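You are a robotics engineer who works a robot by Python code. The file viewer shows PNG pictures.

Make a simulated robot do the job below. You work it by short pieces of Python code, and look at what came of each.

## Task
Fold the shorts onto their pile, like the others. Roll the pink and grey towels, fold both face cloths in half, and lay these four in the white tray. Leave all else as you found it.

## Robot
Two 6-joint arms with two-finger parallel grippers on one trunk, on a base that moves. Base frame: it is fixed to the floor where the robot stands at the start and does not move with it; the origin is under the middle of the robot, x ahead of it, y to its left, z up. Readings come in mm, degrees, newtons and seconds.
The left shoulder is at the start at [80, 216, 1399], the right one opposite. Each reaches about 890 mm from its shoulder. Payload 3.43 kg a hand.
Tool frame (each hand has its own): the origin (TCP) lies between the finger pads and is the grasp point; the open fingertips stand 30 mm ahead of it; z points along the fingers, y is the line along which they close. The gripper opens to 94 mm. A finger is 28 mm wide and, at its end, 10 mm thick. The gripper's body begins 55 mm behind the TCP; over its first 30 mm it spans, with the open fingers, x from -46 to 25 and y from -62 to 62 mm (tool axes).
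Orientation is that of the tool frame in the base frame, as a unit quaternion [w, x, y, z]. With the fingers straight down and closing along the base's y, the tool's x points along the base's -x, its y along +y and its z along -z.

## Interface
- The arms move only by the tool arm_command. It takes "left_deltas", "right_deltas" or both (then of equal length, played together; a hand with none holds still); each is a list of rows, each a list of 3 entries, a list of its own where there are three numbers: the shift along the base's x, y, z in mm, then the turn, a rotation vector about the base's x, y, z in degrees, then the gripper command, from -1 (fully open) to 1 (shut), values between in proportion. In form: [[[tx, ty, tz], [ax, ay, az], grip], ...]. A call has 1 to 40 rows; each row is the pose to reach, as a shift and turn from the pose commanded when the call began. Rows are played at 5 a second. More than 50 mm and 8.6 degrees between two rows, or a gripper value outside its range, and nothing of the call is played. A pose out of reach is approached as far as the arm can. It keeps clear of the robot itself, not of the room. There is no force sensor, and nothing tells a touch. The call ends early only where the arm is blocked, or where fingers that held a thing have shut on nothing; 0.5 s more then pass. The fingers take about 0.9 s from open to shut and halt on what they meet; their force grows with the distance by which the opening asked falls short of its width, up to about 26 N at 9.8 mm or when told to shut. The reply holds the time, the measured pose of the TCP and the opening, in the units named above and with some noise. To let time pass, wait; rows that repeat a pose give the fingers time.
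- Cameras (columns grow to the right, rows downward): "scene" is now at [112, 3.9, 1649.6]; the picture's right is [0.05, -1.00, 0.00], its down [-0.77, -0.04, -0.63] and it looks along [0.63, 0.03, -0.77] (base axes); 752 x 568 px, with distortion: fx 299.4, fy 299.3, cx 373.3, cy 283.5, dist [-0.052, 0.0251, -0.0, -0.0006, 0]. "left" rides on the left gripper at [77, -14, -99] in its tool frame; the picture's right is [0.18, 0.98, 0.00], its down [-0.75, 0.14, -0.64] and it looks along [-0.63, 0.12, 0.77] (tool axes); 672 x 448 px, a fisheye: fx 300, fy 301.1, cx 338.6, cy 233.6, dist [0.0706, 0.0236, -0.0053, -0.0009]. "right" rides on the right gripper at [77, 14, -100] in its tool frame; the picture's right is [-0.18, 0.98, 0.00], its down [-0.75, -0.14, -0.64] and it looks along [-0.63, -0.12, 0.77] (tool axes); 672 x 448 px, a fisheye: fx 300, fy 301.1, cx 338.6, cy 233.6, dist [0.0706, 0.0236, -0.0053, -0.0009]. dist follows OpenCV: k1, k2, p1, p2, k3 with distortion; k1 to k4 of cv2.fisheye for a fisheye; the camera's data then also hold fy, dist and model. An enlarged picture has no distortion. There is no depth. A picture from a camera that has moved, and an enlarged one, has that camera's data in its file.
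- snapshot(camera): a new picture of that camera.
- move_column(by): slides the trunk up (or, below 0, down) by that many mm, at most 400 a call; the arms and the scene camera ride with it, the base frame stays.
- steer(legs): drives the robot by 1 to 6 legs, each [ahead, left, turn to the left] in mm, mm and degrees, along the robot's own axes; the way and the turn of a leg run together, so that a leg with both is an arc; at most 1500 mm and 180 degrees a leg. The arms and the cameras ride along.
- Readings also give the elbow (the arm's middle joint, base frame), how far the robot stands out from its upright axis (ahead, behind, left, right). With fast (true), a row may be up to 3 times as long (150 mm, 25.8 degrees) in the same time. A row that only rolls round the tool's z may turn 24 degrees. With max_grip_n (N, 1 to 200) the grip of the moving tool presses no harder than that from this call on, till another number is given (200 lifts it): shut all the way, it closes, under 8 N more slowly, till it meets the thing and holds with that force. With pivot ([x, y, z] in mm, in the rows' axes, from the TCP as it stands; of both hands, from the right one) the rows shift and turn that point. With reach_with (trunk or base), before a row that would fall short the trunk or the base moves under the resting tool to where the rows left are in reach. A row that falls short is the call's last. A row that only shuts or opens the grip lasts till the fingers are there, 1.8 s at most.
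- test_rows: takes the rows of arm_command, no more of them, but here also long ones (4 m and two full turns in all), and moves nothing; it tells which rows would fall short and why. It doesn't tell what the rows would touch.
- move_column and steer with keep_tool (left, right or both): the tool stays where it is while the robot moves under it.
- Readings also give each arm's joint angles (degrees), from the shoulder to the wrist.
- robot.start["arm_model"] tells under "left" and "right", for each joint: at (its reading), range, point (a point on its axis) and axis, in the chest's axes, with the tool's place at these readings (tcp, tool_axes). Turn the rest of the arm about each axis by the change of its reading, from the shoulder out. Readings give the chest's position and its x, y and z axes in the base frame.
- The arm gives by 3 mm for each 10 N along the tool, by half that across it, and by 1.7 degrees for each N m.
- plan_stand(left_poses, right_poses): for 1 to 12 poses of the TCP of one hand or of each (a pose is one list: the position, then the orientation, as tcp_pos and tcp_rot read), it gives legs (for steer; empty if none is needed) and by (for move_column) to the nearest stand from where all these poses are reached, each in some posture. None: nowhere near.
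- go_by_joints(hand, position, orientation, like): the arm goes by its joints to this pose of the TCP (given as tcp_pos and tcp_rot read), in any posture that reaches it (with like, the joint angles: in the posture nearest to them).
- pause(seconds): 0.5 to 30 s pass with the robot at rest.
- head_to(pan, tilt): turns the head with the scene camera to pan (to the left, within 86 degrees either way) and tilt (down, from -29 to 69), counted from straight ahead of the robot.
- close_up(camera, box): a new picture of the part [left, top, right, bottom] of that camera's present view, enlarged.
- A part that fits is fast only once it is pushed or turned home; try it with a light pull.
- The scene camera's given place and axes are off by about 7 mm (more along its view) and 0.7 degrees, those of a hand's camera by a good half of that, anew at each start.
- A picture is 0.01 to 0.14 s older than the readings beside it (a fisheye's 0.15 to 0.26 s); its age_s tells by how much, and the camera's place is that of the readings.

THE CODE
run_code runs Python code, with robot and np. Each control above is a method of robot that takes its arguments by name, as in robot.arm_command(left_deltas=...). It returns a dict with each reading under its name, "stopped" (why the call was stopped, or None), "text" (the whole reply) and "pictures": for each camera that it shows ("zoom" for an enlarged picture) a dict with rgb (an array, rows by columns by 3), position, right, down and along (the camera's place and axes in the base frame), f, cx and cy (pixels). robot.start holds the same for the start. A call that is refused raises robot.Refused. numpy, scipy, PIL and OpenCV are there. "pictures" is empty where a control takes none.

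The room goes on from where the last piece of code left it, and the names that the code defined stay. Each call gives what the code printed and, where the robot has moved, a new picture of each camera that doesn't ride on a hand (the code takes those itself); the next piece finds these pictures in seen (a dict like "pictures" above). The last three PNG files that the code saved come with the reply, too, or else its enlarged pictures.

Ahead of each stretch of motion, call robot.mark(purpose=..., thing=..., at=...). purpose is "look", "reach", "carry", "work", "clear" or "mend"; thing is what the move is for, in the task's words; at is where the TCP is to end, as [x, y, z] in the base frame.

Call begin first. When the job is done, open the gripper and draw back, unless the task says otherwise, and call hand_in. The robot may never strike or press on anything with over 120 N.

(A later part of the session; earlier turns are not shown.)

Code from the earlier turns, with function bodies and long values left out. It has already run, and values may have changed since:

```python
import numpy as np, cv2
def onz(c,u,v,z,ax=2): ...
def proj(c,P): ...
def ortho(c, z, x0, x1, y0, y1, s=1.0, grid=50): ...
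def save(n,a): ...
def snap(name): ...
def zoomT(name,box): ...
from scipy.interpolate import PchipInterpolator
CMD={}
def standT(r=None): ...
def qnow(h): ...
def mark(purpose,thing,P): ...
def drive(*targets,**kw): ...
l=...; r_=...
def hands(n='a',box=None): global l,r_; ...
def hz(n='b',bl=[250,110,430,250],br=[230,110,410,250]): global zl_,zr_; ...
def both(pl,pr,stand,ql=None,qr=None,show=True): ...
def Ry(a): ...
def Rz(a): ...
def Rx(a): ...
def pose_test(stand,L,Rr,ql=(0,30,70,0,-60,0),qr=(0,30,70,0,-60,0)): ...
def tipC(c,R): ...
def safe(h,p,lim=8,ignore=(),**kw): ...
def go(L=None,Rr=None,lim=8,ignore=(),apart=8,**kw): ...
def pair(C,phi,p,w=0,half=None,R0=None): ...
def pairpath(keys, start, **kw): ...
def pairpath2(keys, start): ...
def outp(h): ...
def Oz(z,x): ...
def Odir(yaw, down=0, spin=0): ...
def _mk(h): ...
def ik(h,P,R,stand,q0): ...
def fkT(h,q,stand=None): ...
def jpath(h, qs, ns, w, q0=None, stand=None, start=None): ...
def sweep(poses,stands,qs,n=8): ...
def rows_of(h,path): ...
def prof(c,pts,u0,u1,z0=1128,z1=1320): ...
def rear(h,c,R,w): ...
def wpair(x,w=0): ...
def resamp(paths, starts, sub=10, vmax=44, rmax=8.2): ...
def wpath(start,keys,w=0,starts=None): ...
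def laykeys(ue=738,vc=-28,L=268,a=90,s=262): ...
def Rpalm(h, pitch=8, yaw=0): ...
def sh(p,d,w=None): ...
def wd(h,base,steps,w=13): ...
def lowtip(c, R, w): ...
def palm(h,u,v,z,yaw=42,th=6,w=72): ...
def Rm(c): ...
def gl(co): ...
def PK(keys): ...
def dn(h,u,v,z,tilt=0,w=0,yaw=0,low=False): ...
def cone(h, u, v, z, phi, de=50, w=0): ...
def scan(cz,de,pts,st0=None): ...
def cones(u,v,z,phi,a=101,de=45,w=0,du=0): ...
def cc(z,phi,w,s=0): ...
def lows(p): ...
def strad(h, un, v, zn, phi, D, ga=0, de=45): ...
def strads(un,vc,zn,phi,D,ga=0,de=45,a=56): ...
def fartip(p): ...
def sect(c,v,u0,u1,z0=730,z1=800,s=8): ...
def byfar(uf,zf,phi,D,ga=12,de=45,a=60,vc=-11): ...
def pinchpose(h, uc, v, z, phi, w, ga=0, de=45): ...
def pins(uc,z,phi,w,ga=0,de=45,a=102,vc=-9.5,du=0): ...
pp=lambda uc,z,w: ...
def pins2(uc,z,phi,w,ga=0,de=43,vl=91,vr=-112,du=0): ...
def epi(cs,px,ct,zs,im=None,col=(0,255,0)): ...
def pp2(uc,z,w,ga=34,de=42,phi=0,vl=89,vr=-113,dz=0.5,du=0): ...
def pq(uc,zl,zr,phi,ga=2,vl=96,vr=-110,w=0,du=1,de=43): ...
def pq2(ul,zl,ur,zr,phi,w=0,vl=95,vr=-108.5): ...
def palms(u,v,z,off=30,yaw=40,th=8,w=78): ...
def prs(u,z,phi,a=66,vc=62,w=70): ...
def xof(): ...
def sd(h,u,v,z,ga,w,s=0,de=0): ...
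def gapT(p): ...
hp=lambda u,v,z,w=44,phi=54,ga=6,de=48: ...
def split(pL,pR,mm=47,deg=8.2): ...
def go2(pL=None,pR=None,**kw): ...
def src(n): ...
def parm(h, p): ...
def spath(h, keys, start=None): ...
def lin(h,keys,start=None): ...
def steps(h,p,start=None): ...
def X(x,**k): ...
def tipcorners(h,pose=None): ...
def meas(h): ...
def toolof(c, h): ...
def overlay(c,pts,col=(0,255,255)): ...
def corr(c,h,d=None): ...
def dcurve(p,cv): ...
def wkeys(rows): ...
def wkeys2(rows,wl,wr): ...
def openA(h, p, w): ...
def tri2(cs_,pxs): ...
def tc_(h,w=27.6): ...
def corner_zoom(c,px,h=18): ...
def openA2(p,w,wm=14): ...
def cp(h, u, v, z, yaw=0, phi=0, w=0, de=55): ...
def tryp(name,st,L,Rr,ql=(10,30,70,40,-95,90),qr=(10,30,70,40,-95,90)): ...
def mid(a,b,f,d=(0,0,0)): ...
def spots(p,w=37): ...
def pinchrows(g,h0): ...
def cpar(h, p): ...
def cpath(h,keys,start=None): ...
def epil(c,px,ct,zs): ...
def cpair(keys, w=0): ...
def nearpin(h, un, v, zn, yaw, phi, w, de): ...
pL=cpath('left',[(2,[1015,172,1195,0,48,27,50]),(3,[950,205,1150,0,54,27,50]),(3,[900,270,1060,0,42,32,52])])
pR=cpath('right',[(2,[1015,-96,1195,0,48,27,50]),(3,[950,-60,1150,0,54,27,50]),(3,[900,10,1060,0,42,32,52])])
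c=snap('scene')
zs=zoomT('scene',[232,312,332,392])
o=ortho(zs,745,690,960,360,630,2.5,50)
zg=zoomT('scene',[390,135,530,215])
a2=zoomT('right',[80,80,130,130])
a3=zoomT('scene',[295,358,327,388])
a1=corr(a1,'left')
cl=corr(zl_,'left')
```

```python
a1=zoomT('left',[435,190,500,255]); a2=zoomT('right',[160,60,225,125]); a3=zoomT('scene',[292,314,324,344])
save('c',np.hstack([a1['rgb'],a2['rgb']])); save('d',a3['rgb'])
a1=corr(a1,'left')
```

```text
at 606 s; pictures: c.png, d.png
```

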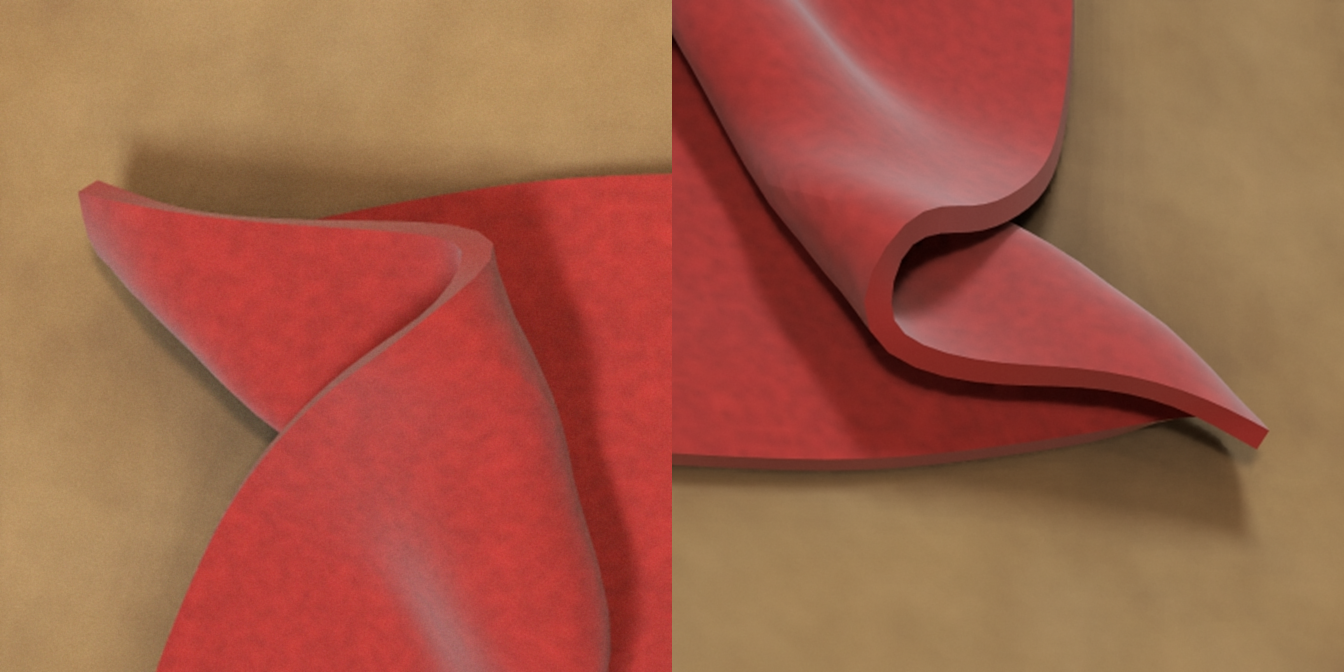

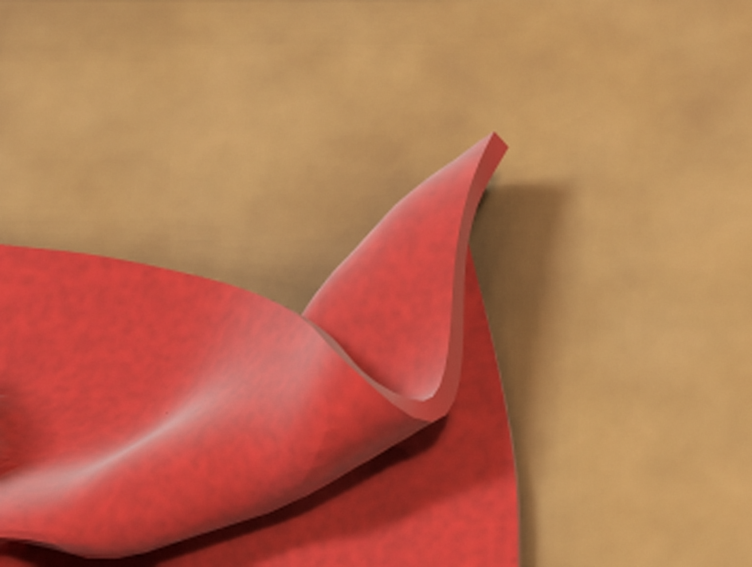

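```python
print('tip',tri2([a1,a2],[(82,192),(1268-672,430)]),tri2([a3,a2],[(494,131),(1268-672,430)]))
print('crease end',tri2([a3,a2],[(303,316),(1015-672,224)]))
print('right edge',[onz(a3,*p,743).round(1) for p in [(470,245),(495,330),(517,450)]],[onz(a2,p[0]-672,p[1],743).round(1) for p in [(1190,417),(1050,447),(850,460)]])
print('far-left',tri2([zs,zr_],[tuple(proj(zs,[921,582,745])[:2]),(1250-672,244)]) if 0 else '', onz(zr_,1250-672,244,744))
print([ (j['range']) for j in robot.start['arm_model']['right']['joints']] if 'joints' in robot.start['arm_model']['right'] else robot.start['arm_model']['right'].keys())
st=standT()
for yaw,de in [(55,90),(55,100),(45,90),(-125,90),(-110,75)]:
    tryp((yaw,de),st,cp('left',899,567,743,-9,0,36,63),cp('right',920,402,743,yaw,0,50,de),qnow('left'),qnow('right'))
```

```text
tip (array([928.2, 405.6, 756.4]), [np.float64(2.6), np.float64(2.6)]) (array([926.5, 406.6, 754.7]), [np.float64(0.7), np.float64(0.7)])
crease end (array([888.7, 440.4, 749.6]), [np.float64(0.8), np.float64(0.8)])
right edge [array([907.9, 411.6, 743. ]), array([889.6, 404.6, 743. ]), array([864.3, 397.5, 743. ])] [array([915. , 412.2, 743. ]), array([889.6, 402.4, 743. ]), array([857. , 394.9, 743. ])]
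far-left  [920.1 584.3 744. ]
dict_keys(['at', 'range', 'point', 'axis', 'slides', 'tcp', 'tool_axes'])
(55, 90) (np.float64(390.65334661744487), np.float64(225.9031269739098), -0.09999999999999964, np.float64(1319.4999999999998))
  left [  27.   23.   65.   22. -104.   57.] 0.0 [(29, 'body', 'yellow'), (63, 'body', 'table')]
  right [-42.  54.  14.   0. -67.  77.] 1.5 [(50, 'body', 'yellow'), (88, 'body', 'table')]
  arms apart (55, 0)
(55, 100) (np.float64(390.65334661744487), np.float64(225.9031269739098), -0.09999999999999964, np.float64(1319.4999999999998))
  left [  27.   23.   65.   22. -104.   57.] 0.0 [(29, 'body', 'yellow'), (63, 'body', 'table')]
  right [-46.  49.  22. -11. -70.  85.] 0.0 [(56, 'body', 'yellow'), (80, 'body', 'table')]
  arms apart (51, 0)
(45, 90) (np.float64(390.65334661744487), np.float64(225.9031269739098), -0.09999999999999964, np.float64(1319.4999999999998))
  left [  27.   23.   65.   22. -104.   57.] 0.0 [(29, 'body', 'yellow'), (63, 'body', 'table')]
  right [-42.  54.  14.   0. -68.  87.] 3.3 [(50, 'body', 'yellow'), (88, 'body', 'table')]
  arms apart (40, 0)
(-125, 90) (np.float64(390.65334661744487), np.float64(225.9031269739098), -0.09999999999999964, np.float64(1319.4999999999998))
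  left [  27.   23.   65.   22. -104.   57.] 0.0 [(29, 'body', 'yellow'), (63, 'body', 'table')]
  right [-40.  54.  14.  -0. -68. 255.] 342.2 [(50, 'body', 'yellow'), (88, 'body', 'table')]
  arms apart (63, 0)
(-110, 75) (np.float64(390.65334661744487), np.float64(225.9031269739098), -0.09999999999999964, np.float64(1319.4999999999998))
  left [  27.   23.   65.   22. -104.   57.] 0.0 [(29, 'body', 'yellow'), (63, 'body', 'table')]
  right [-45.  43.  35. -14. -72. 249.] 312.8 [(64, 'body', 'yellow'), (76, 'body', 'table')]
  arms apart (58, 0)
at 606 s; pictures: none, as the robot has not moved
```

```python
XP={h:np.array(cpar(h,CMD[h])) for h in ('left','right')}
def cpx(h,keys,x0=None):
    x0=XP[h] if x0 is None else x0; ts=np.cumsum([0]+[k[0] for k in keys])
    Xs=PchipInterpolator(ts,np.array([x0]+[k[1] for k in keys],float))(np.arange(1,ts[-1]+1))
    return [cp(h,*x) for x in Xs]
def gox(kl,kr,**kw):
    pL=cpx('left',kl) if kl else None; pR=cpx('right',kr) if kr else None
    r=go(pL,pR,**kw)
    if kl: XP['left']=np.array(kl[-1][1],float)
    if kr: XP['right']=np.array(kr[-1][1],float)
    return r
xh=np.array([-0.94,0.34]); ref=np.array([909,415])-12*xh
print(ref, lows(cp('right',*ref,746,70,0,44,100)))
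kl=[(6,[898,545,900,-5,16,36,59]),(5,[899,567,790,-9,0,36,63])]
kr=[(6,[912,345,905,42,16,40,80]),(5,[ref[0],ref[1],793,70,0,44,100])]
pL=cpx('left',kl); pR=cpx('right',kr)
print(safe('left',pL),safe('right',pR)); both(pL,pR,standT())
```

```text
[920.3 410.9] [741.2 760.7 822.8 857.1]
left 11 rows step 34 5.0 short [(1, 5), (2, 11), (3, 16), (4, 18), (5, 17), (6, 15)] 
  q end [  27.   23.   74.   24. -112.   61.] min [  27.   12.   74.   24. -118.   61.] max [  30.   23.  127.   55. -112.   83.] dq 5.0 
  near []
right 11 rows step 41 7.7 short [] 
  q end [-46.  40.  48.  -9. -84.  67.] min [ -46.   11.   48.   -9. -104.   67.] max [-14.  40. 130.  29. -84. 101.] dq 9.0 
  near []
False True
  arms apart (50, 10)
at 606 s; pictures: none, as the robot has not moved
```

```python
kl=[(6,[898,545,890,-5,24,36,57]),(5,[899,567,790,-9,2,36,63])]
mark('reach','red face cloth',cp('left',899,567,743,-9,0,36,63)[0])
gox(kl,kr)
hands('a'); hz('b',[240,100,440,300],[230,100,430,300])
```

```text
left 11 rows step 38 5.2 short [] 
  q end [  27.   22.   76.   24. -111.   60.] min [  27.   10.   76.   24. -112.   60.] max [  33.   22.  127.   56. -111.   81.] dq 6.0 
  near []
right 11 rows step 41 7.7 short [] 
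  q end [-46.  40.  48.  -9. -84.  67.] min [ -46.   11.   48.   -9. -104.   67.] max [-14.  40. 130.  29. -84. 101.] dq 9.0 
  near []
  arms apart (51, 10)
left [898.6 570.3 821.5] err [ 0.3  0.5 -0.2] rot 0.2 w 35.0 q [  27.   22.   76.   24. -111.   60.]
right [904.7 416.7 819.4] err [ 0.4  0.  -0.6] rot 0.5 w 42.2 q [-46.  41.  47.  -9. -84.  67.]
stand [ 391.3  226.2   -0.1 1319.5] t 608.3 stopped None
at 608 s; pictures: scene, a.png, b.png
```

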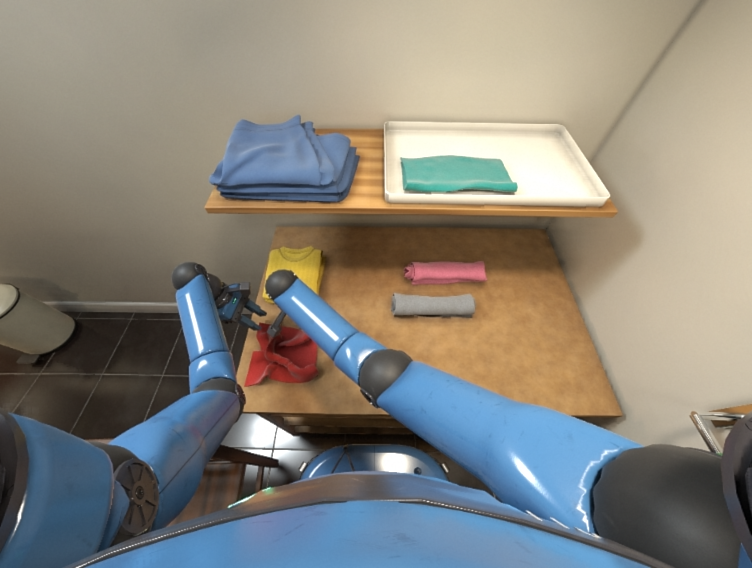

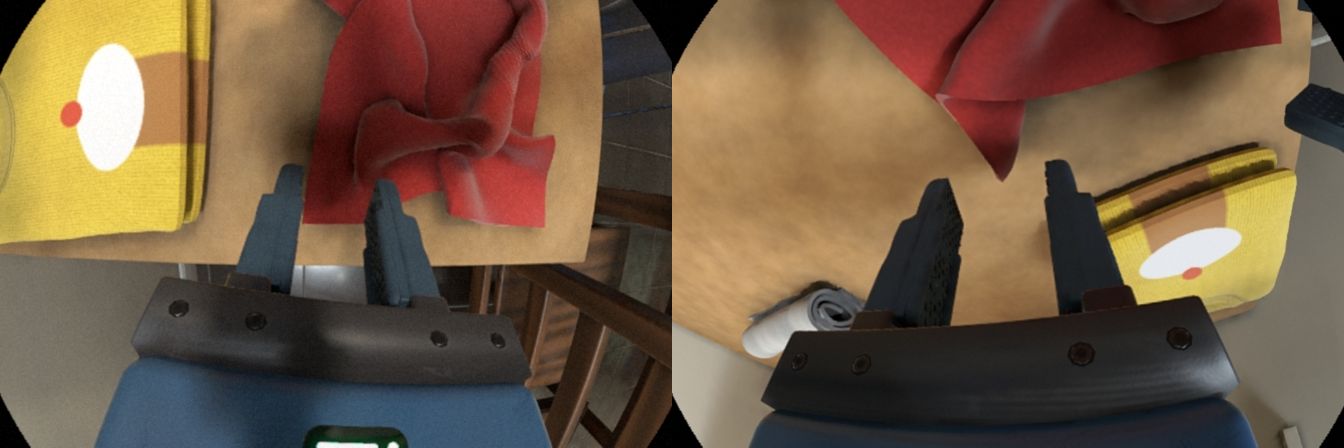

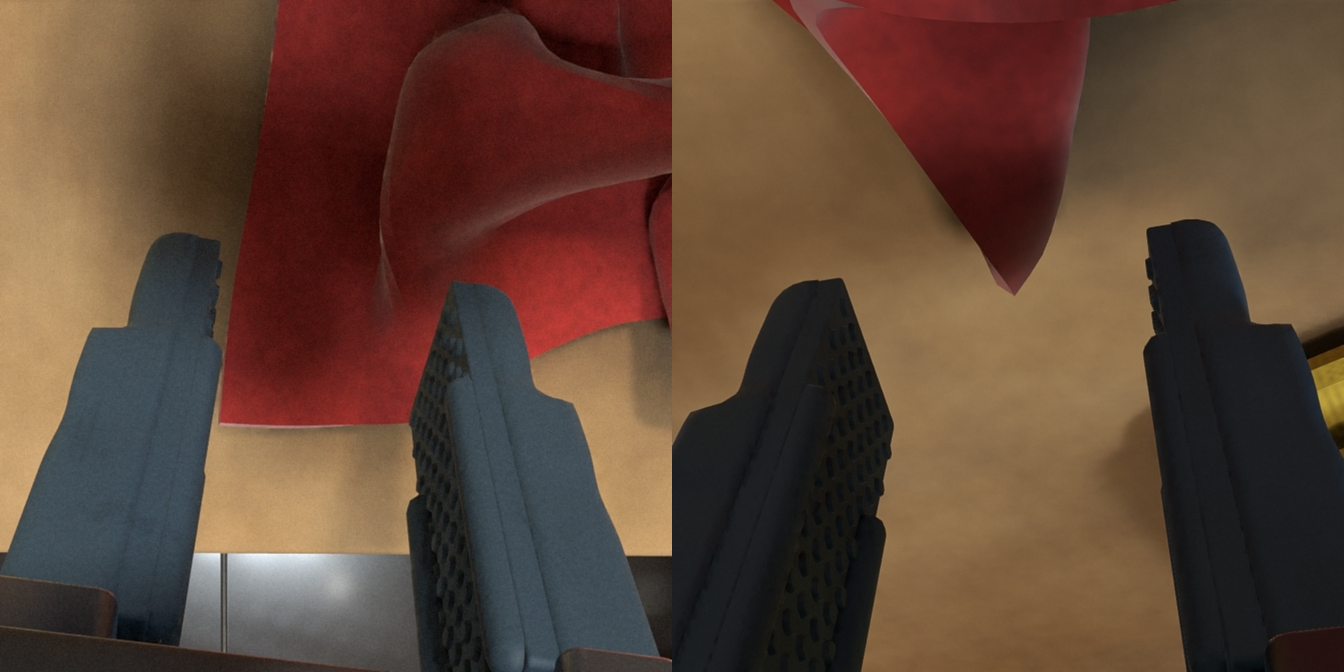

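```python
cl=corr(zl_,'left')
print('far-left',onz(cl,221,423,744),onz(cl,250,200,744),onz(cl,410,424,744), 'right cam',onz(r_,1281-672,42,744))
print('tip',tri2([zr_,a3],[(1012-672,293),(500,139)]),tri2([zr_,a2],[(1012-672,293),(1263-672,438)]), onz(zr_,1012-672,293,755))
print('crease',onz(zr_,1087-672,25,750),onz(zr_,1065-672,190,752),'edge',onz(zr_,950-672,205,757),onz(zr_,860-672,85,760))
```

```text
far-left [920.1 582.  744. ] [913.2 534.6 744. ] [878.3 582.2 744. ] right cam [921.  583.4 744. ]
tip (array([924.5, 405.2, 757.7]), [np.float64(0.6), np.float64(0.6)]) (array([925.4, 404.3, 755.9]), [np.float64(1.0), np.float64(1.0)]) [927.1 404.1 755. ]
crease [891.7 439.4 750. ] [914.4 422.8 752. ] edge [903.8 406.  757. ] [877.9 407.7 760. ]
at 608 s; pictures: none, as the robot has not moved
```

```python
a=[897,567,742.8,-8,0]; b=[919,410.5,746.3,70,0]
kl=[(3,a+[36,63]),(1,a+[27,63]),(1,a+[17,63]),(1,a+[8,63]),(1,a+[0,63]),(1,a+[0,63])]
kr=[(3,b+[44,100]),(1,b+[32,100]),(1,b+[20,100]),(1,b+[9,100]),(1,b+[0,100]),(1,b+[0,100])]
gox(kl,kr)
hz('b',[240,100,440,300],[230,100,430,300])
```

```text
left 8 rows step 24 1.2 short [] 
  q end [  27.   23.   66.   23. -104.   58.] min [  27.   22.   66.   23. -108.   58.] max [  27.   23.   71.   23. -104.   59.] dq 4.0 
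  near [((30, 2), ('body', 'yellow'))]
right 8 rows step 24 0.0 short [] 
  q end [-46.  44.  33. -10. -73.  69.] min [-46.  41.  33. -10. -79.  68.] max [-46.  44.  42.  -9. -73.  69.] dq 6.0 
  near []
  arms apart (50, 0)
left [898.  569.6 775.9] err [ 0.6 -0.1  1.4] rot 0.2 w 3.4 q [  27.   23.   66.   23. -104.   58.]
right [902.9 415.8 773.4] err [-0.2 -0.5  0.1] rot 0.4 w 5.3 q [-46.  44.  33. -10. -73.  68.]
stand [ 390.5  225.7   -0.1 1319.4] t 617.1 stopped None
at 617 s; pictures: scene, b.png
```

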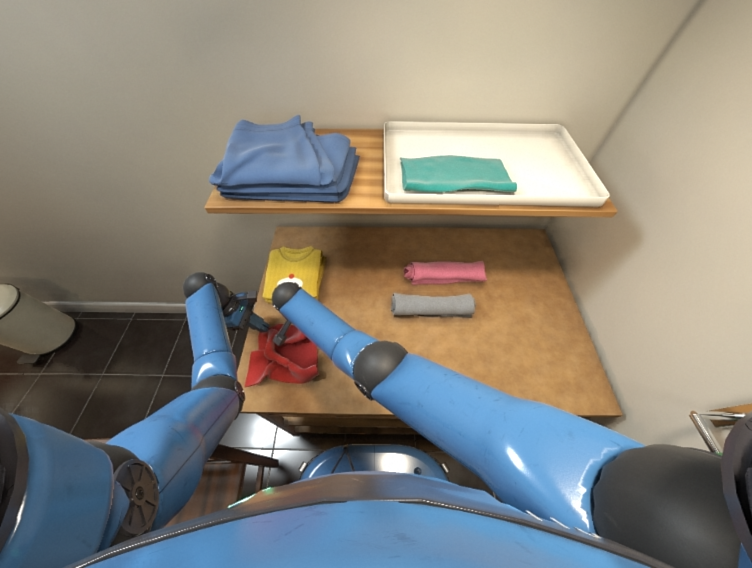

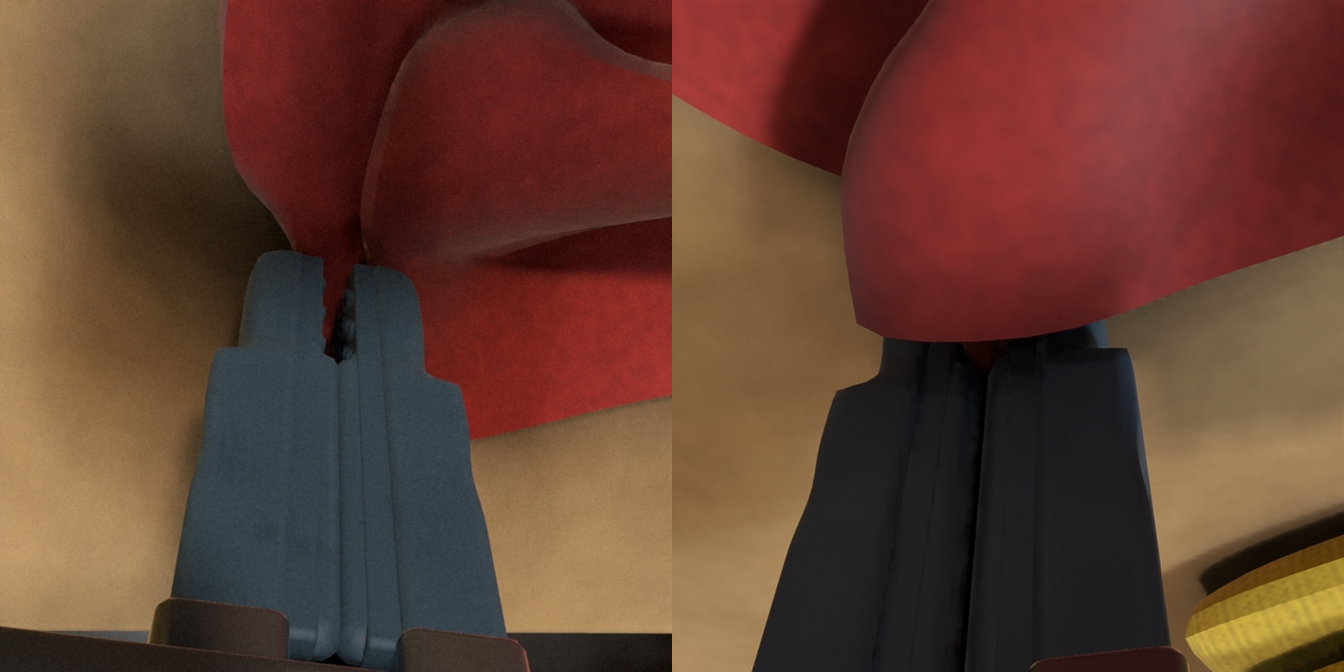

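```python
kl=[(3,[897,555,790,-5,6,0,62]),(4,[915,490,900,0,22,0,57]),(4,[935,447,1002,0,36,0,54])]
kr=[(3,[915,385,790,55,4,0,97]),(4,[920,285,900,28,20,0,90]),(4,[935,225,1002,5,34,0,82])]
pL=cpx('left',kl); pR=cpx('right',kr)
print(safe('left',pL),safe('right',pR)); both(pL,pR,standT())
print(robot.start['arm_model']['right']['range'])
```

```text
left 11 rows step 35 4.8 short [] 
  q end [  21.   12.  120.   48. -106.   82.] min [  21.   11.   70.   24. -109.   59.] max [  28.   21.  120.   48. -105.   82.] dq 7.0 
  near [((43, 0), ('body', 'yellow'))]
right 11 rows step 42 8.3 short [] 
  q end [ -29.   17.  121.   -6. -103.  108.] min [ -46.   17.   39.   -9. -103.   72.] max [-29.  42. 121.  -2. -77. 108.] dq 13.0 
  near []
True True
  arms apart (54, 0)
[[-107.0, 107.0], [-66.0, 124.0], [0.0, 0.0], [2.0, 147.0], [-164.0, 164.0], [-115.0, 115.0], [-172.0, 172.0]]
at 617 s; pictures: none, as the robot has not moved
```

```python
mark('work','red face cloth',pL[-1][0])
gox(kl,kr)
z=zoomT('scene',[255,225,425,355]); save('z',z['rgb']); hands('a')
```

```text
left 11 rows step 35 4.8 short [] 
  q end [  21.   12.  120.   48. -106.   82.] min [  21.   11.   70.   24. -109.   59.] max [  28.   21.  120.   48. -105.   82.] dq 7.0 
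  near [((43, 0), ('body', 'yellow'))]
right 11 rows step 42 8.3 short [] 
  q end [ -29.   17.  121.   -6. -103.  108.] min [ -46.   17.   39.   -9. -103.   72.] max [-29.  42. 121.  -2. -77. 108.] dq 13.0 
  near []
  arms apart (54, 0)
left [ 916.7  451.2 1027.4] err [-0.1 -3.5  0.4] rot 0.5 w 3.1 q [  21.   12.  120.   49. -106.   82.]
right [ 917.3  231.4 1027.6] err [ 0.2  0.1 -0. ] rot 0.2 w 4.0 q [ -29.   17.  121.   -6. -104.  108.]
stand [ 390.8  225.6   -0.1 1319.4] t 619.8 stopped None
at 621 s; pictures: scene, z.png, a.png
```

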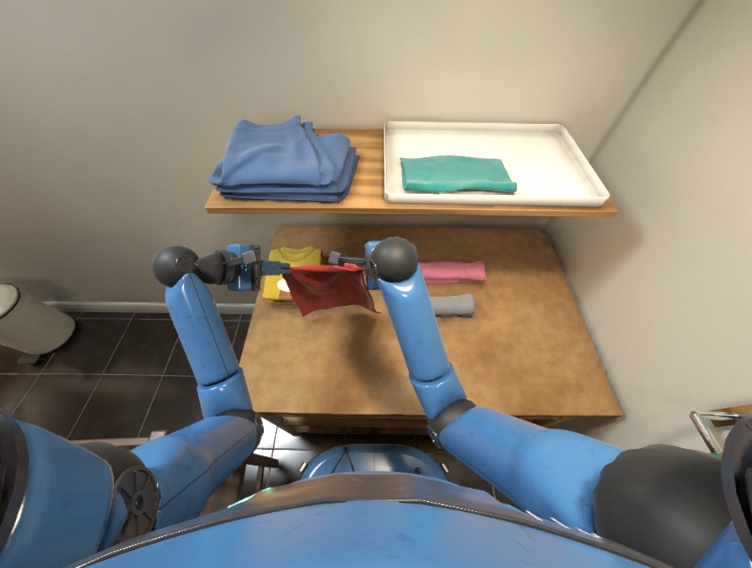

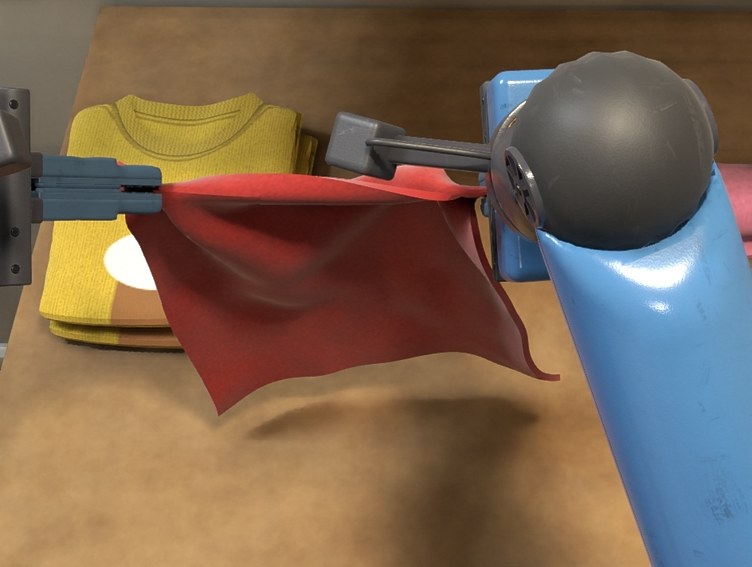

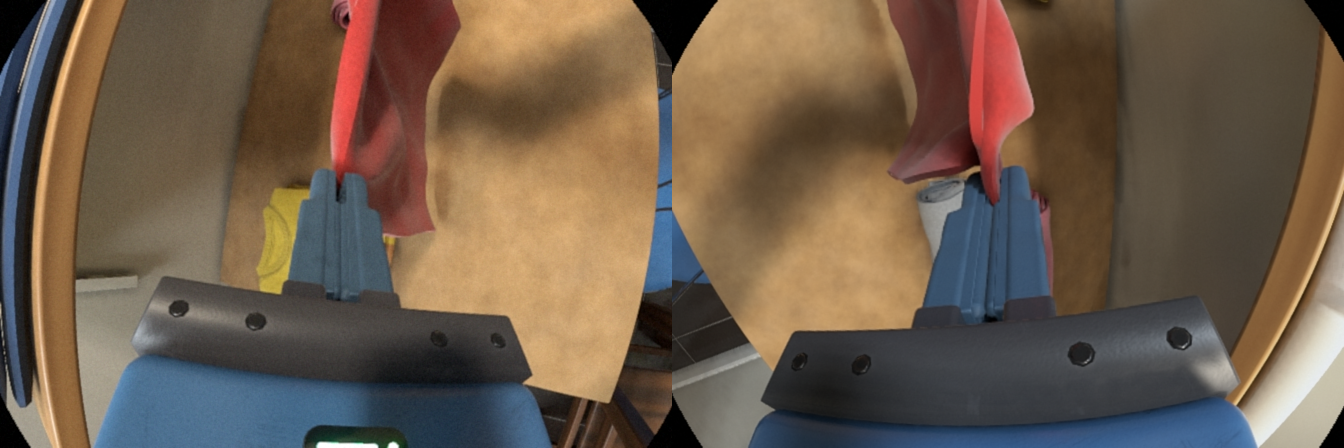

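```python
print(tri2([z,corr(l,'left')],[(219,414),(435,230)]),tri2([z,r_],[(558,377),(888-672,172)]))
kl=[(2,[975,443,1000,0,38,0,54]),(2,[960,443,982,0,37,0,54]),(2,[905,443,958,0,34,0,55]),(3,[815,443,880,0,28,0,57]),(3,[735,443,795,0,24,0,59]),(2,[700,443,756,0,24,0,60])]
kr=[(2,[975,226,1000,2,38,0,80]),(2,[960,226,982,0,37,0,79]),(2,[905,226,958,0,34,0,78]),(3,[815,226,880,0,28,0,78]),(3,[735,226,795,0,24,0,78]),(2,[700,226,756,0,24,0,78])]
pL=cpx('left',kl); pR=cpx('right',kr)
print(safe('left',pL),safe('right',pR)); both(pL,pR,standT()); print(lows(pL[-1]),lows(pR[-1]))
```

```text
(array([934. , 444.8, 739.6]), [np.float64(3.6), np.float64(3.6)]) (array([909.9, 213.4, 827.1]), [np.float64(7.7), np.float64(7.7)])
left 14 rows step 40 2.3 short [] 
  q end [ 37. -28. 118.  38. -91.  47.] min [  19.  -28.  113.   38. -104.   47.] max [ 37.  16. 125.  47. -91.  81.] dq 5.0 
  near [((26, 1), ('body', 'shelf')), ((35, 13), ('fore', 'chair'))]
right 14 rows step 40 3.1 short [] 
  q end [-53. -21. 118. -12. -73. 141.] min [-53. -21. 115. -12. -98. 108.] max [-27.  19. 126.  -5. -73. 141.] dq 5.0 
  near [((30, 1), ('body', 'shelf'))]
True True
  arms apart (100, 13)
[751.1 764.4 798.5 898.3] [751.3 766.9 809.2 887.7]
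at 621 s; pictures: none, as the robot has not moved
```

```python
kl=[(2,[975,443,998,0,38,0,54]),(2,[960,443,976,0,37,0,54]),(2,[905,443,952,0,34,0,55]),(3,[815,443,875,0,28,0,57]),(3,[738,443,793,0,24,0,59]),(2,[703,443,756,0,24,0,60])]
kr=[(2,[975,226,998,2,38,0,80]),(2,[960,226,976,0,37,0,79]),(2,[905,226,952,0,34,0,78]),(3,[815,226,875,0,28,0,76]),(3,[738,226,793,0,24,0,74]),(2,[703,226,756,0,24,0,72])]
mark('work','red face cloth',cp('left',*kl[-1][1])[0])
gox(kl,kr)
z=zoomT('scene',[270,295,420,410]); save('z',z['rgb']); hands('a')
```

```text
left 14 rows step 40 2.3 short [] 
  q end [ 37. -28. 118.  38. -91.  48.] min [  19.  -28.  113.   38. -103.   48.] max [ 37.  16. 125.  47. -91.  81.] dq 5.0 
  near [((27, 1), ('body', 'shelf')), ((36, 13), ('fore', 'chair'))]
right 14 rows step 40 3.1 short [] 
  q end [-48. -23. 118.  -5. -66. 135.] min [-48. -23. 115.  -6. -98. 108.] max [-27.  19. 126.  -4. -66. 135.] dq 5.0 
  near [((30, 1), ('body', 'shelf'))]
  arms apart (113, 10)
left hand would fall short: row 11, 12, 13, 14 (row 11: the arm would meet the robot's body; short by 5.0 mm and 0.0 degrees; no clear posture reaches the last pose from here; it does with the base 0.0 mm ahead and 100.0 to the left; it does with the tool turned by [3.0, 26.0, -14.0] degrees about the base axes; with reach_with the robot looks for a place from which the rows are in reach)
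NOT PLAYED
Traceback (most recent call last):
  File "code314", line 4, in <module>
    gox(kl,kr)
    ~~~^^^^^^^
  File "code307", line 8, in gox
    r=go(pL,pR,**kw)
  File "code59", line 20, in go
    if not ok: print('NOT PLAYED'); raise SystemExit
                                    ^^^^^^^^^^^^^^^^
SystemExit
at 622 s; pictures: scene
```

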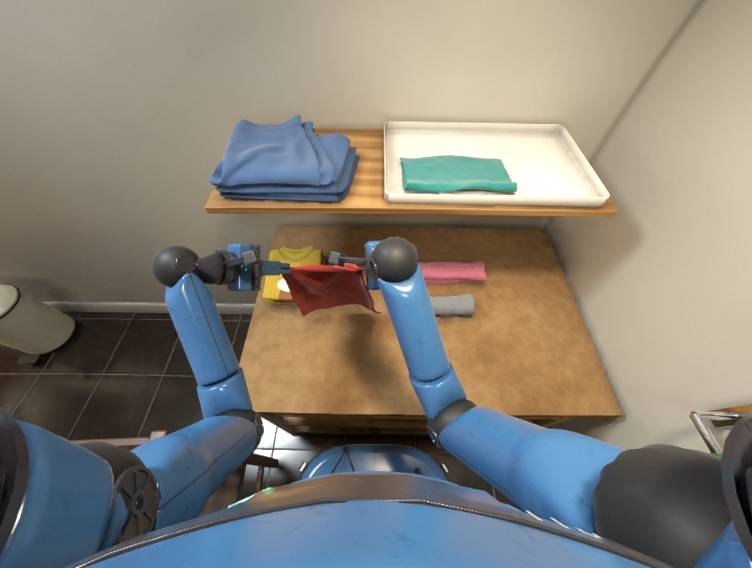

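```python
def testk(kl,kr):
    pL=cpx('left',kl) if kl else None; pR=cpx('right',kr) if kr else None
    for h,p in (('left',pL),('right',pR)):
        if p: safe(h,p,8,[('body','tray')])
    n=max(len(pL or []),len(pR or []))
    d={h+'_deltas':rows_of(h,(p+[p[-1]]*(n-len(p)))[:40]) for h,p in (('left',pL),('right',pR)) if p}
    print(robot.test_rows(**d)['text'][:600])
for ph in [(22,12,6),(20,6,0)]:
    kl=[(2,[975,443,998,0,38,0,54]),(2,[960,443,976,0,37,0,54]),(2,[905,443,952,0,33,0,55]),(3,[815,443,875,0,ph[0],0,55]),(3,[738,443,793,0,ph[1],0,55]),(2,[703,443,754,0,ph[2],0,55])]
    kr=[(2,[975,226,998,2,38,0,80]),(2,[960,226,976,0,37,0,79]),(2,[905,226,952,0,33,0,76]),(3,[815,226,875,0,ph[0],0,72]),(3,[738,226,793,0,ph[1],0,68]),(2,[703,226,754,0,ph[2],0,66])]
    testk(kl,kr)
```

```text
left 14 rows step 39 4.0 short [] 
  q end [  31.  -17.  112.   34. -107.   64.] min [  19.  -17.  112.   34. -107.   64.] max [  31.   16.  123.   47. -100.   81.] dq 4.0 
  near [((27, 1), ('body', 'shelf'))]
right 14 rows step 39 4.2 short [] 
  q end [-32. -17. 116.  17. -81. 121.] min [-32. -17. 115.  -6. -98. 108.] max [-27.  19. 125.  17. -81. 121.] dq 4.0 
  near [((30, 1), ('body', 'shelf'))]
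every row is in reach
left 14 rows step 39 4.9 short [] 
  q end [  29.  -15.  110.   33. -111.   69.] min [  19.  -15.  110.   33. -111.   69.] max [  29.   16.  122.   47. -100.   81.] dq 4.0 
  near [((27, 1), ('body', 'shelf'))]
right 14 rows step 39 5.1 short [] 
  q end [-30. -14. 113.  21. -87. 121.] min [-30. -14. 113.  -6. -98. 108.] max [-27.  19. 125.  21. -87. 121.] dq 4.0 
  near [((30, 1), ('body', 'shelf'))]
every row is in reach
at 624 s; pictures: scene
```

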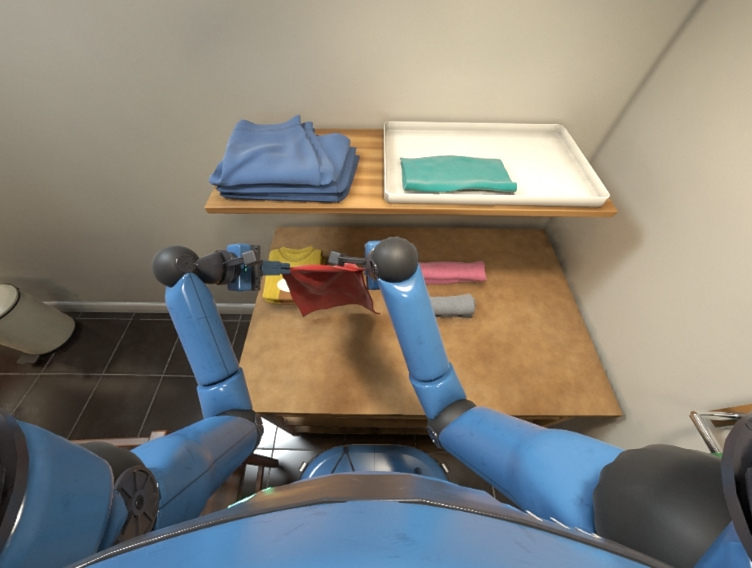

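```python
ph=(22,12,6)
kl=[(2,[975,443,998,0,38,0,54]),(2,[960,443,976,0,37,0,54]),(2,[905,443,952,0,33,0,55]),(3,[815,443,875,0,ph[0],0,55]),(3,[738,443,793,0,ph[1],0,55]),(2,[703,443,754,0,ph[2],0,55])]
kr=[(2,[975,226,998,2,38,0,80]),(2,[960,226,976,0,37,0,80]),(2,[905,226,952,0,33,0,79]),(3,[815,226,875,0,ph[0],0,78]),(3,[738,226,793,0,ph[1],0,77]),(2,[703,226,752,0,ph[2],0,76])]
mark('work','red face cloth',cp('left',*kl[-1][1])[0])
gox(kl,kr)
z=zoomT('scene',[270,295,420,410]); save('z',z['rgb']); hands('a')
```

```text
left 14 rows step 39 4.0 short [] 
  q end [  31.  -17.  112.   34. -107.   64.] min [  19.  -17.  112.   34. -107.   64.] max [  31.   16.  123.   47. -100.   81.] dq 4.0 
  near [((27, 1), ('body', 'shelf'))]
right 14 rows step 39 4.0 short [] 
  q end [-39. -14. 114.   7. -87. 129.] min [-39. -14. 114.  -7. -98. 108.] max [-27.  19. 124.   7. -87. 129.] dq 4.0 
  near [((30, 1), ('body', 'shelf'))]
  arms apart (113, 4)
left [699.4 449.  784.3] err [-0.4 -1.1 -0.6] rot 0.3 w 3.1 q [  31.  -18.  112.   34. -106.   64.]
right [699.4 230.2 783.7] err [-0.3 -0.4  0.3] rot 0.5 w 4.0 q [-40. -14. 114.   7. -87. 129.]
stand [ 390.6  225.5   -0.1 1319.5] t 627.6 stopped None
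at 628 s; pictures: scene, z.png, a.png
```

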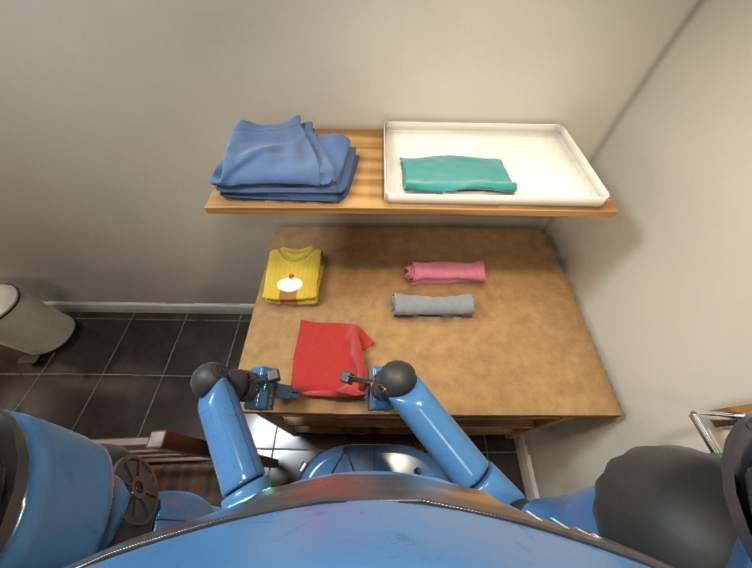

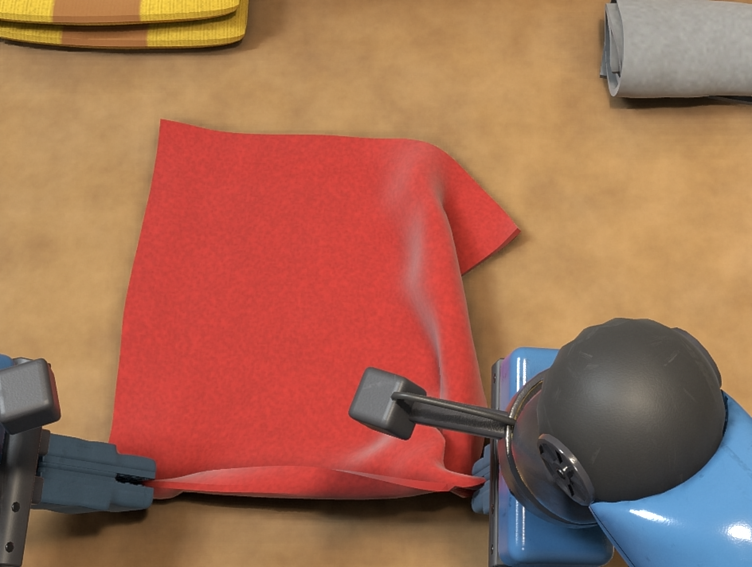

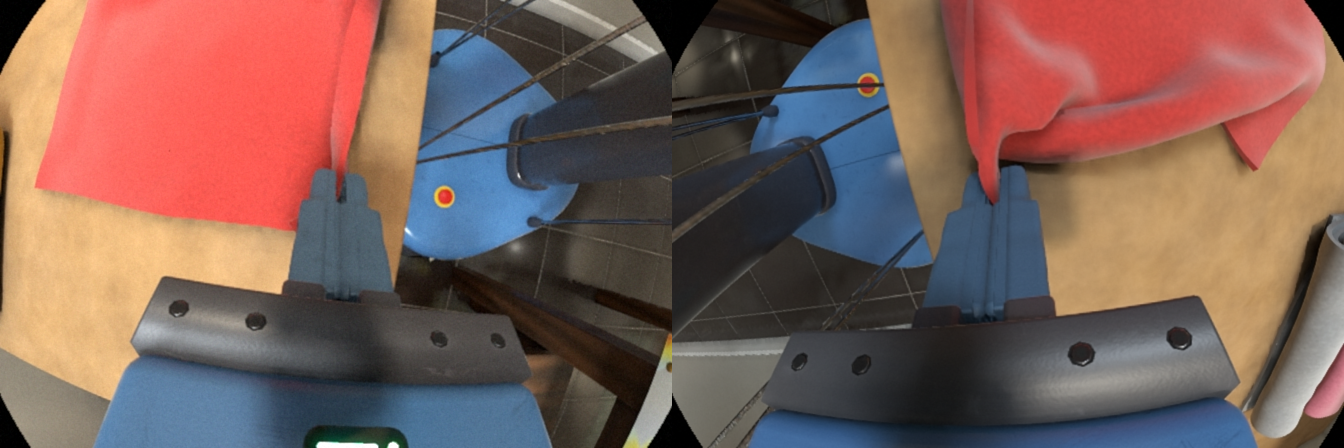

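```python
o=ortho(z,744,660,970,170,490,2,50); save('o',o)
print('far-left',onz(z,161,119,744),onz(corr(l,'left'),36,187,744),'left edge',onz(z,112,440,744),'corner',onz(z,520,231,744),onz(r_,1256-672,170,744), tri2([z,r_],[(520,231),(1256-672,170)]))
zz=zoomT('right',[500,40,672,200]); save('c',zz['rgb'])
```

```text
far-left [931.7 455.4 744. ] [929.8 453.5 744. ] left edge [731.5 455.  744. ] corner [856.3 227.4 744. ] [858.2 223.5 744. ] (array([853.3, 226.4, 749.4]), [np.float64(1.2), np.float64(1.2)])
at 628 s; pictures: o.png, c.png
```

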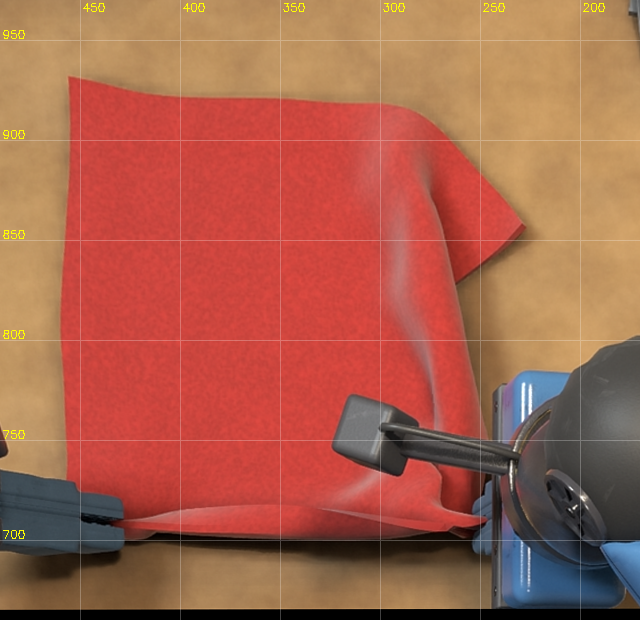

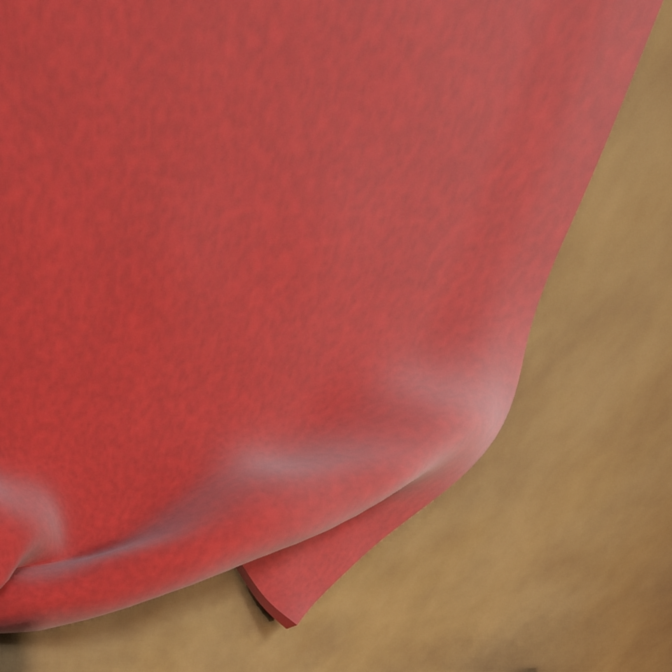

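```python
kr=[(2,[703,226,751,0,6,18,76]),(2,[706,208,775,-3,5,18,72]),(4,[830,232,790,-28,2,6,62]),(2,[859,243,760,-35,0,6,58]),(2,[860,243,742.8,-35,0,6,58]),(3,[884,224,742.8,-10,0,6,58]),(4,[921,209,742.8,18,0,6,58])]
mark('mend','red face cloth',cp('right',*kr[-1][1])[0])
gox(None,kr)
z=zoomT('scene',[270,295,420,410]); save('z',z['rgb']); hands('a')
```

```text
right 19 rows step 41 10.3 short [] 
  q end [-11.  24.  63.  32. -91.  82.] min [-39. -16.  63.   7. -91.  82.] max [-11.  24. 120.  32. -68. 147.] dq 14.0 
  near [((1, 15), ('body', 'greyroll'))]
  arms apart (121, 0)
NOT PLAYED
Traceback (most recent call last):
  File "code318", line 3, in <module>
    gox(None,kr)
    ~~~^^^^^^^^^
  File "code307", line 8, in gox
    r=go(pL,pR,**kw)
  File "code59", line 20, in go
    if not ok: print('NOT PLAYED'); raise SystemExit
                                    ^^^^^^^^^^^^^^^^
SystemExit
at 628 s; pictures: none, as the robot has not moved
```

```python
kr=[(2,[703,226,751,0,6,18,76]),(2,[706,208,775,-3,5,18,73]),(5,[830,232,790,-28,2,6,66]),(2,[859,243,760,-33,0,6,64]),(2,[860,243,742.8,-33,0,6,64]),(4,[884,224,742.8,-10,0,6,68]),(5,[921,209,742.8,18,0,6,74])]
mark('mend','red face cloth',cp('right',*kr[-1][1])[0])
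gox(None,kr)
z=zoomT('scene',[270,295,420,410]); save('z',z['rgb']); hands('a')
```

```text
right 22 rows step 33 7.7 short [] 
  q end [-18.  22.  69.  16. -92.  90.] min [-39. -15.  69.   7. -92.  90.] max [-18.  22. 119.  19. -75. 147.] dq 9.0 
  near [((13, 16), ('body', 'greyroll'))]
  arms apart (121, 0)
left [699.1 449.6 785.4] err [-0.6 -0.5  0.5] rot 0.2 w 3.1 q [  31.  -18.  112.   34. -107.   64.]
right [919.1 211.8 775.7] err [-0.9 -0.4  1.2] rot 0.2 w 5.6 q [-18.  22.  70.  16. -92.  90.]
stand [ 389.8  225.8   -0.1 1319.5] t 637.7 stopped None
at 638 s; pictures: scene, z.png, a.png
```

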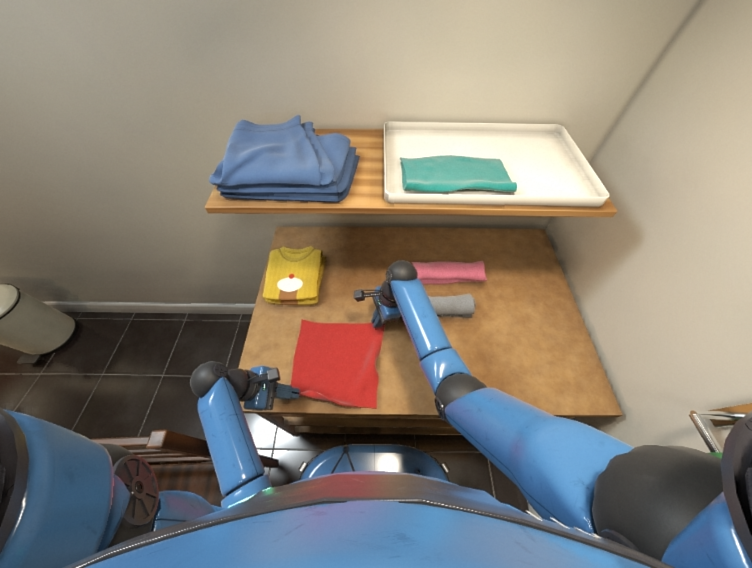

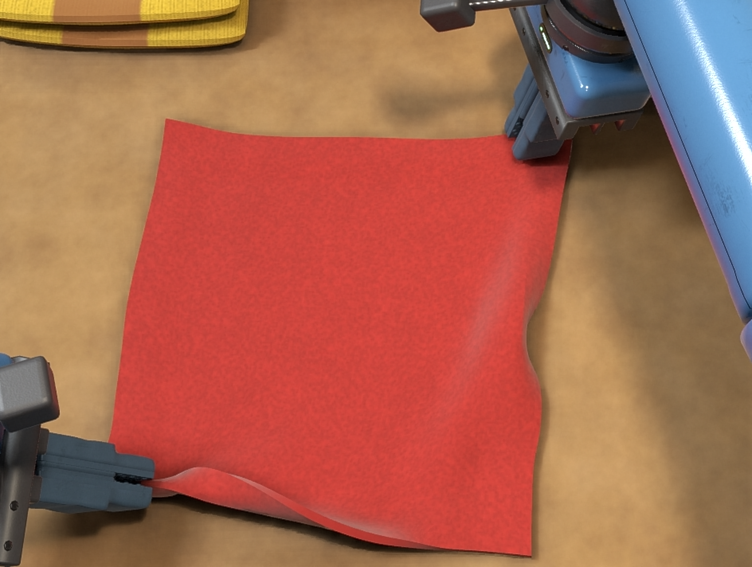

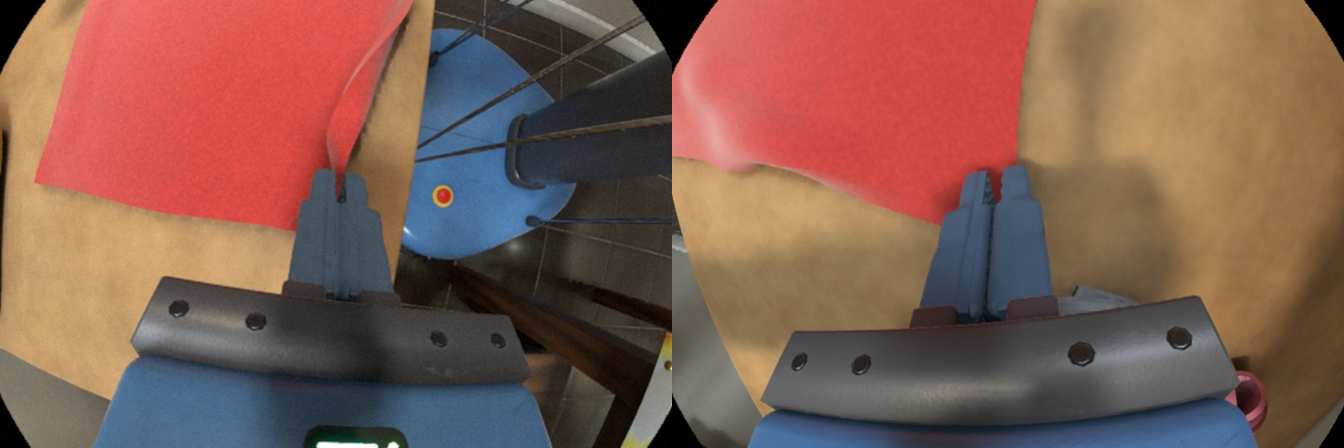

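```python
o=ortho(z,744,655,965,170,490,2,50); save('o',o)
for n,p in dict(FL=(166,119),NR=(531,555),R1=(571,150),R2=(543,285),R3=(527,340),R4=(541,400),R5=(534,490),L1=(140,255),L2=(124,340),L3=(112,440),F1=(250,135),F2=(480,139)).items(): print(n,onz(z,*p,744).round(1))
print(onz(corr(l,'left'),36,182,744), onz(r_,1020-672,160,744),onz(r_,940-672,224,744))
zz=zoomT('right',[0,100,200,220]); save('c',zz['rgb'])
```

```text
FL [931.5 452.4 744. ]
NR [671.3 221.5 744. ]
R1 [910.3 195.4 744. ]
R2 [821.9 213.8 744. ]
R3 [788.6 223.4 744. ]
R4 [753.9 215.5 744. ]
R5 [704.8 219.8 744. ]
L1 [840.2 455.5 744. ]
L2 [788.2 457.1 744. ]
L3 [731.2 455.1 744. ]
F1 [920.4 397.8 744. ]
F2 [917.9 252.6 744. ]
[930.4 450.6 744. ] [922.6 236.3 744. ] [888.  198.9 744. ]
at 638 s; pictures: o.png, c.png
```

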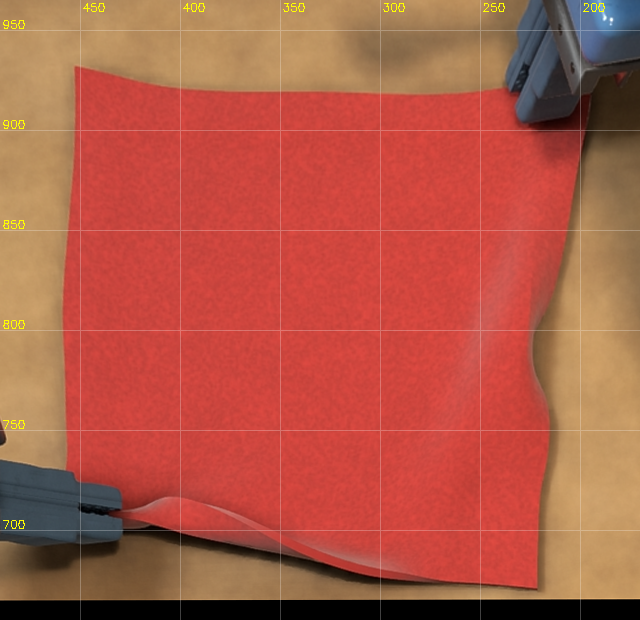

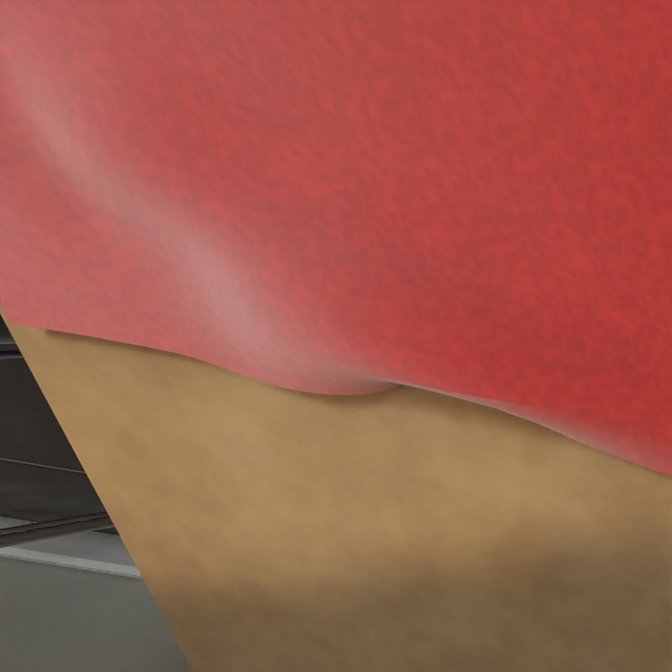

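```python
a=[806.5,441,742.8,0,0]
kl=[(2,[699,443,753,0,6,16,55]),(2,[700,452,780,0,6,22,56]),(4,[800,442,785,0,2,36,62]),(3,a+[36,63]),(1,a+[27,63]),(1,a+[17,63]),(1,a+[8,63]),(1,a+[0,63]),(1,a+[0,63])]
kr=[(2,[915,212,765,16,0,10,73]),(6,[812,240,800,0,0,36,63]),(8,[812,240,800,0,0,36,63])]
mark('reach','red face cloth',cp('left',*kl[-1][1])[0])
gox(kl,kr)
z=zoomT('scene',[270,295,420,410]); save('z',z['rgb']); hands('a')
```

```text
left 16 rows step 35 2.2 short [] 
  q end [  16.   -1.   98.   27. -103.   79.] min [  16.  -18.   98.   27. -111.   63.] max [  32.   -1.  117.   34. -103.   81.] dq 5.0 
  near []
right 16 rows step 26 4.3 short [] 
  q end [-21.   3. 104.  25. -95. 116.] min [-21.   3.  72.  16. -98.  92.] max [-18.  22. 104.  25. -94. 116.] dq 7.0 
  near [((31, 0), ('body', 'greyroll'))]
  arms apart (123, 8)
left hand would fall short: row 2, 3, 4 (row 2: the arm would meet the robot's body; short by 3.0 mm and 0.0 degrees; another posture of the arm reaches the last pose; with reach_with the robot looks for a place from which the rows are in reach)
NOT PLAYED
Traceback (most recent call last):
  File "code321", line 5, in <module>
    gox(kl,kr)
    ~~~^^^^^^^
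  File "code307", line 8, in gox
    r=go(pL,pR,**kw)
  File "code59", line 20, in go
    if not ok: print('NOT PLAYED'); raise SystemExit
                                    ^^^^^^^^^^^^^^^^
SystemExit
at 638 s; pictures: scene
```

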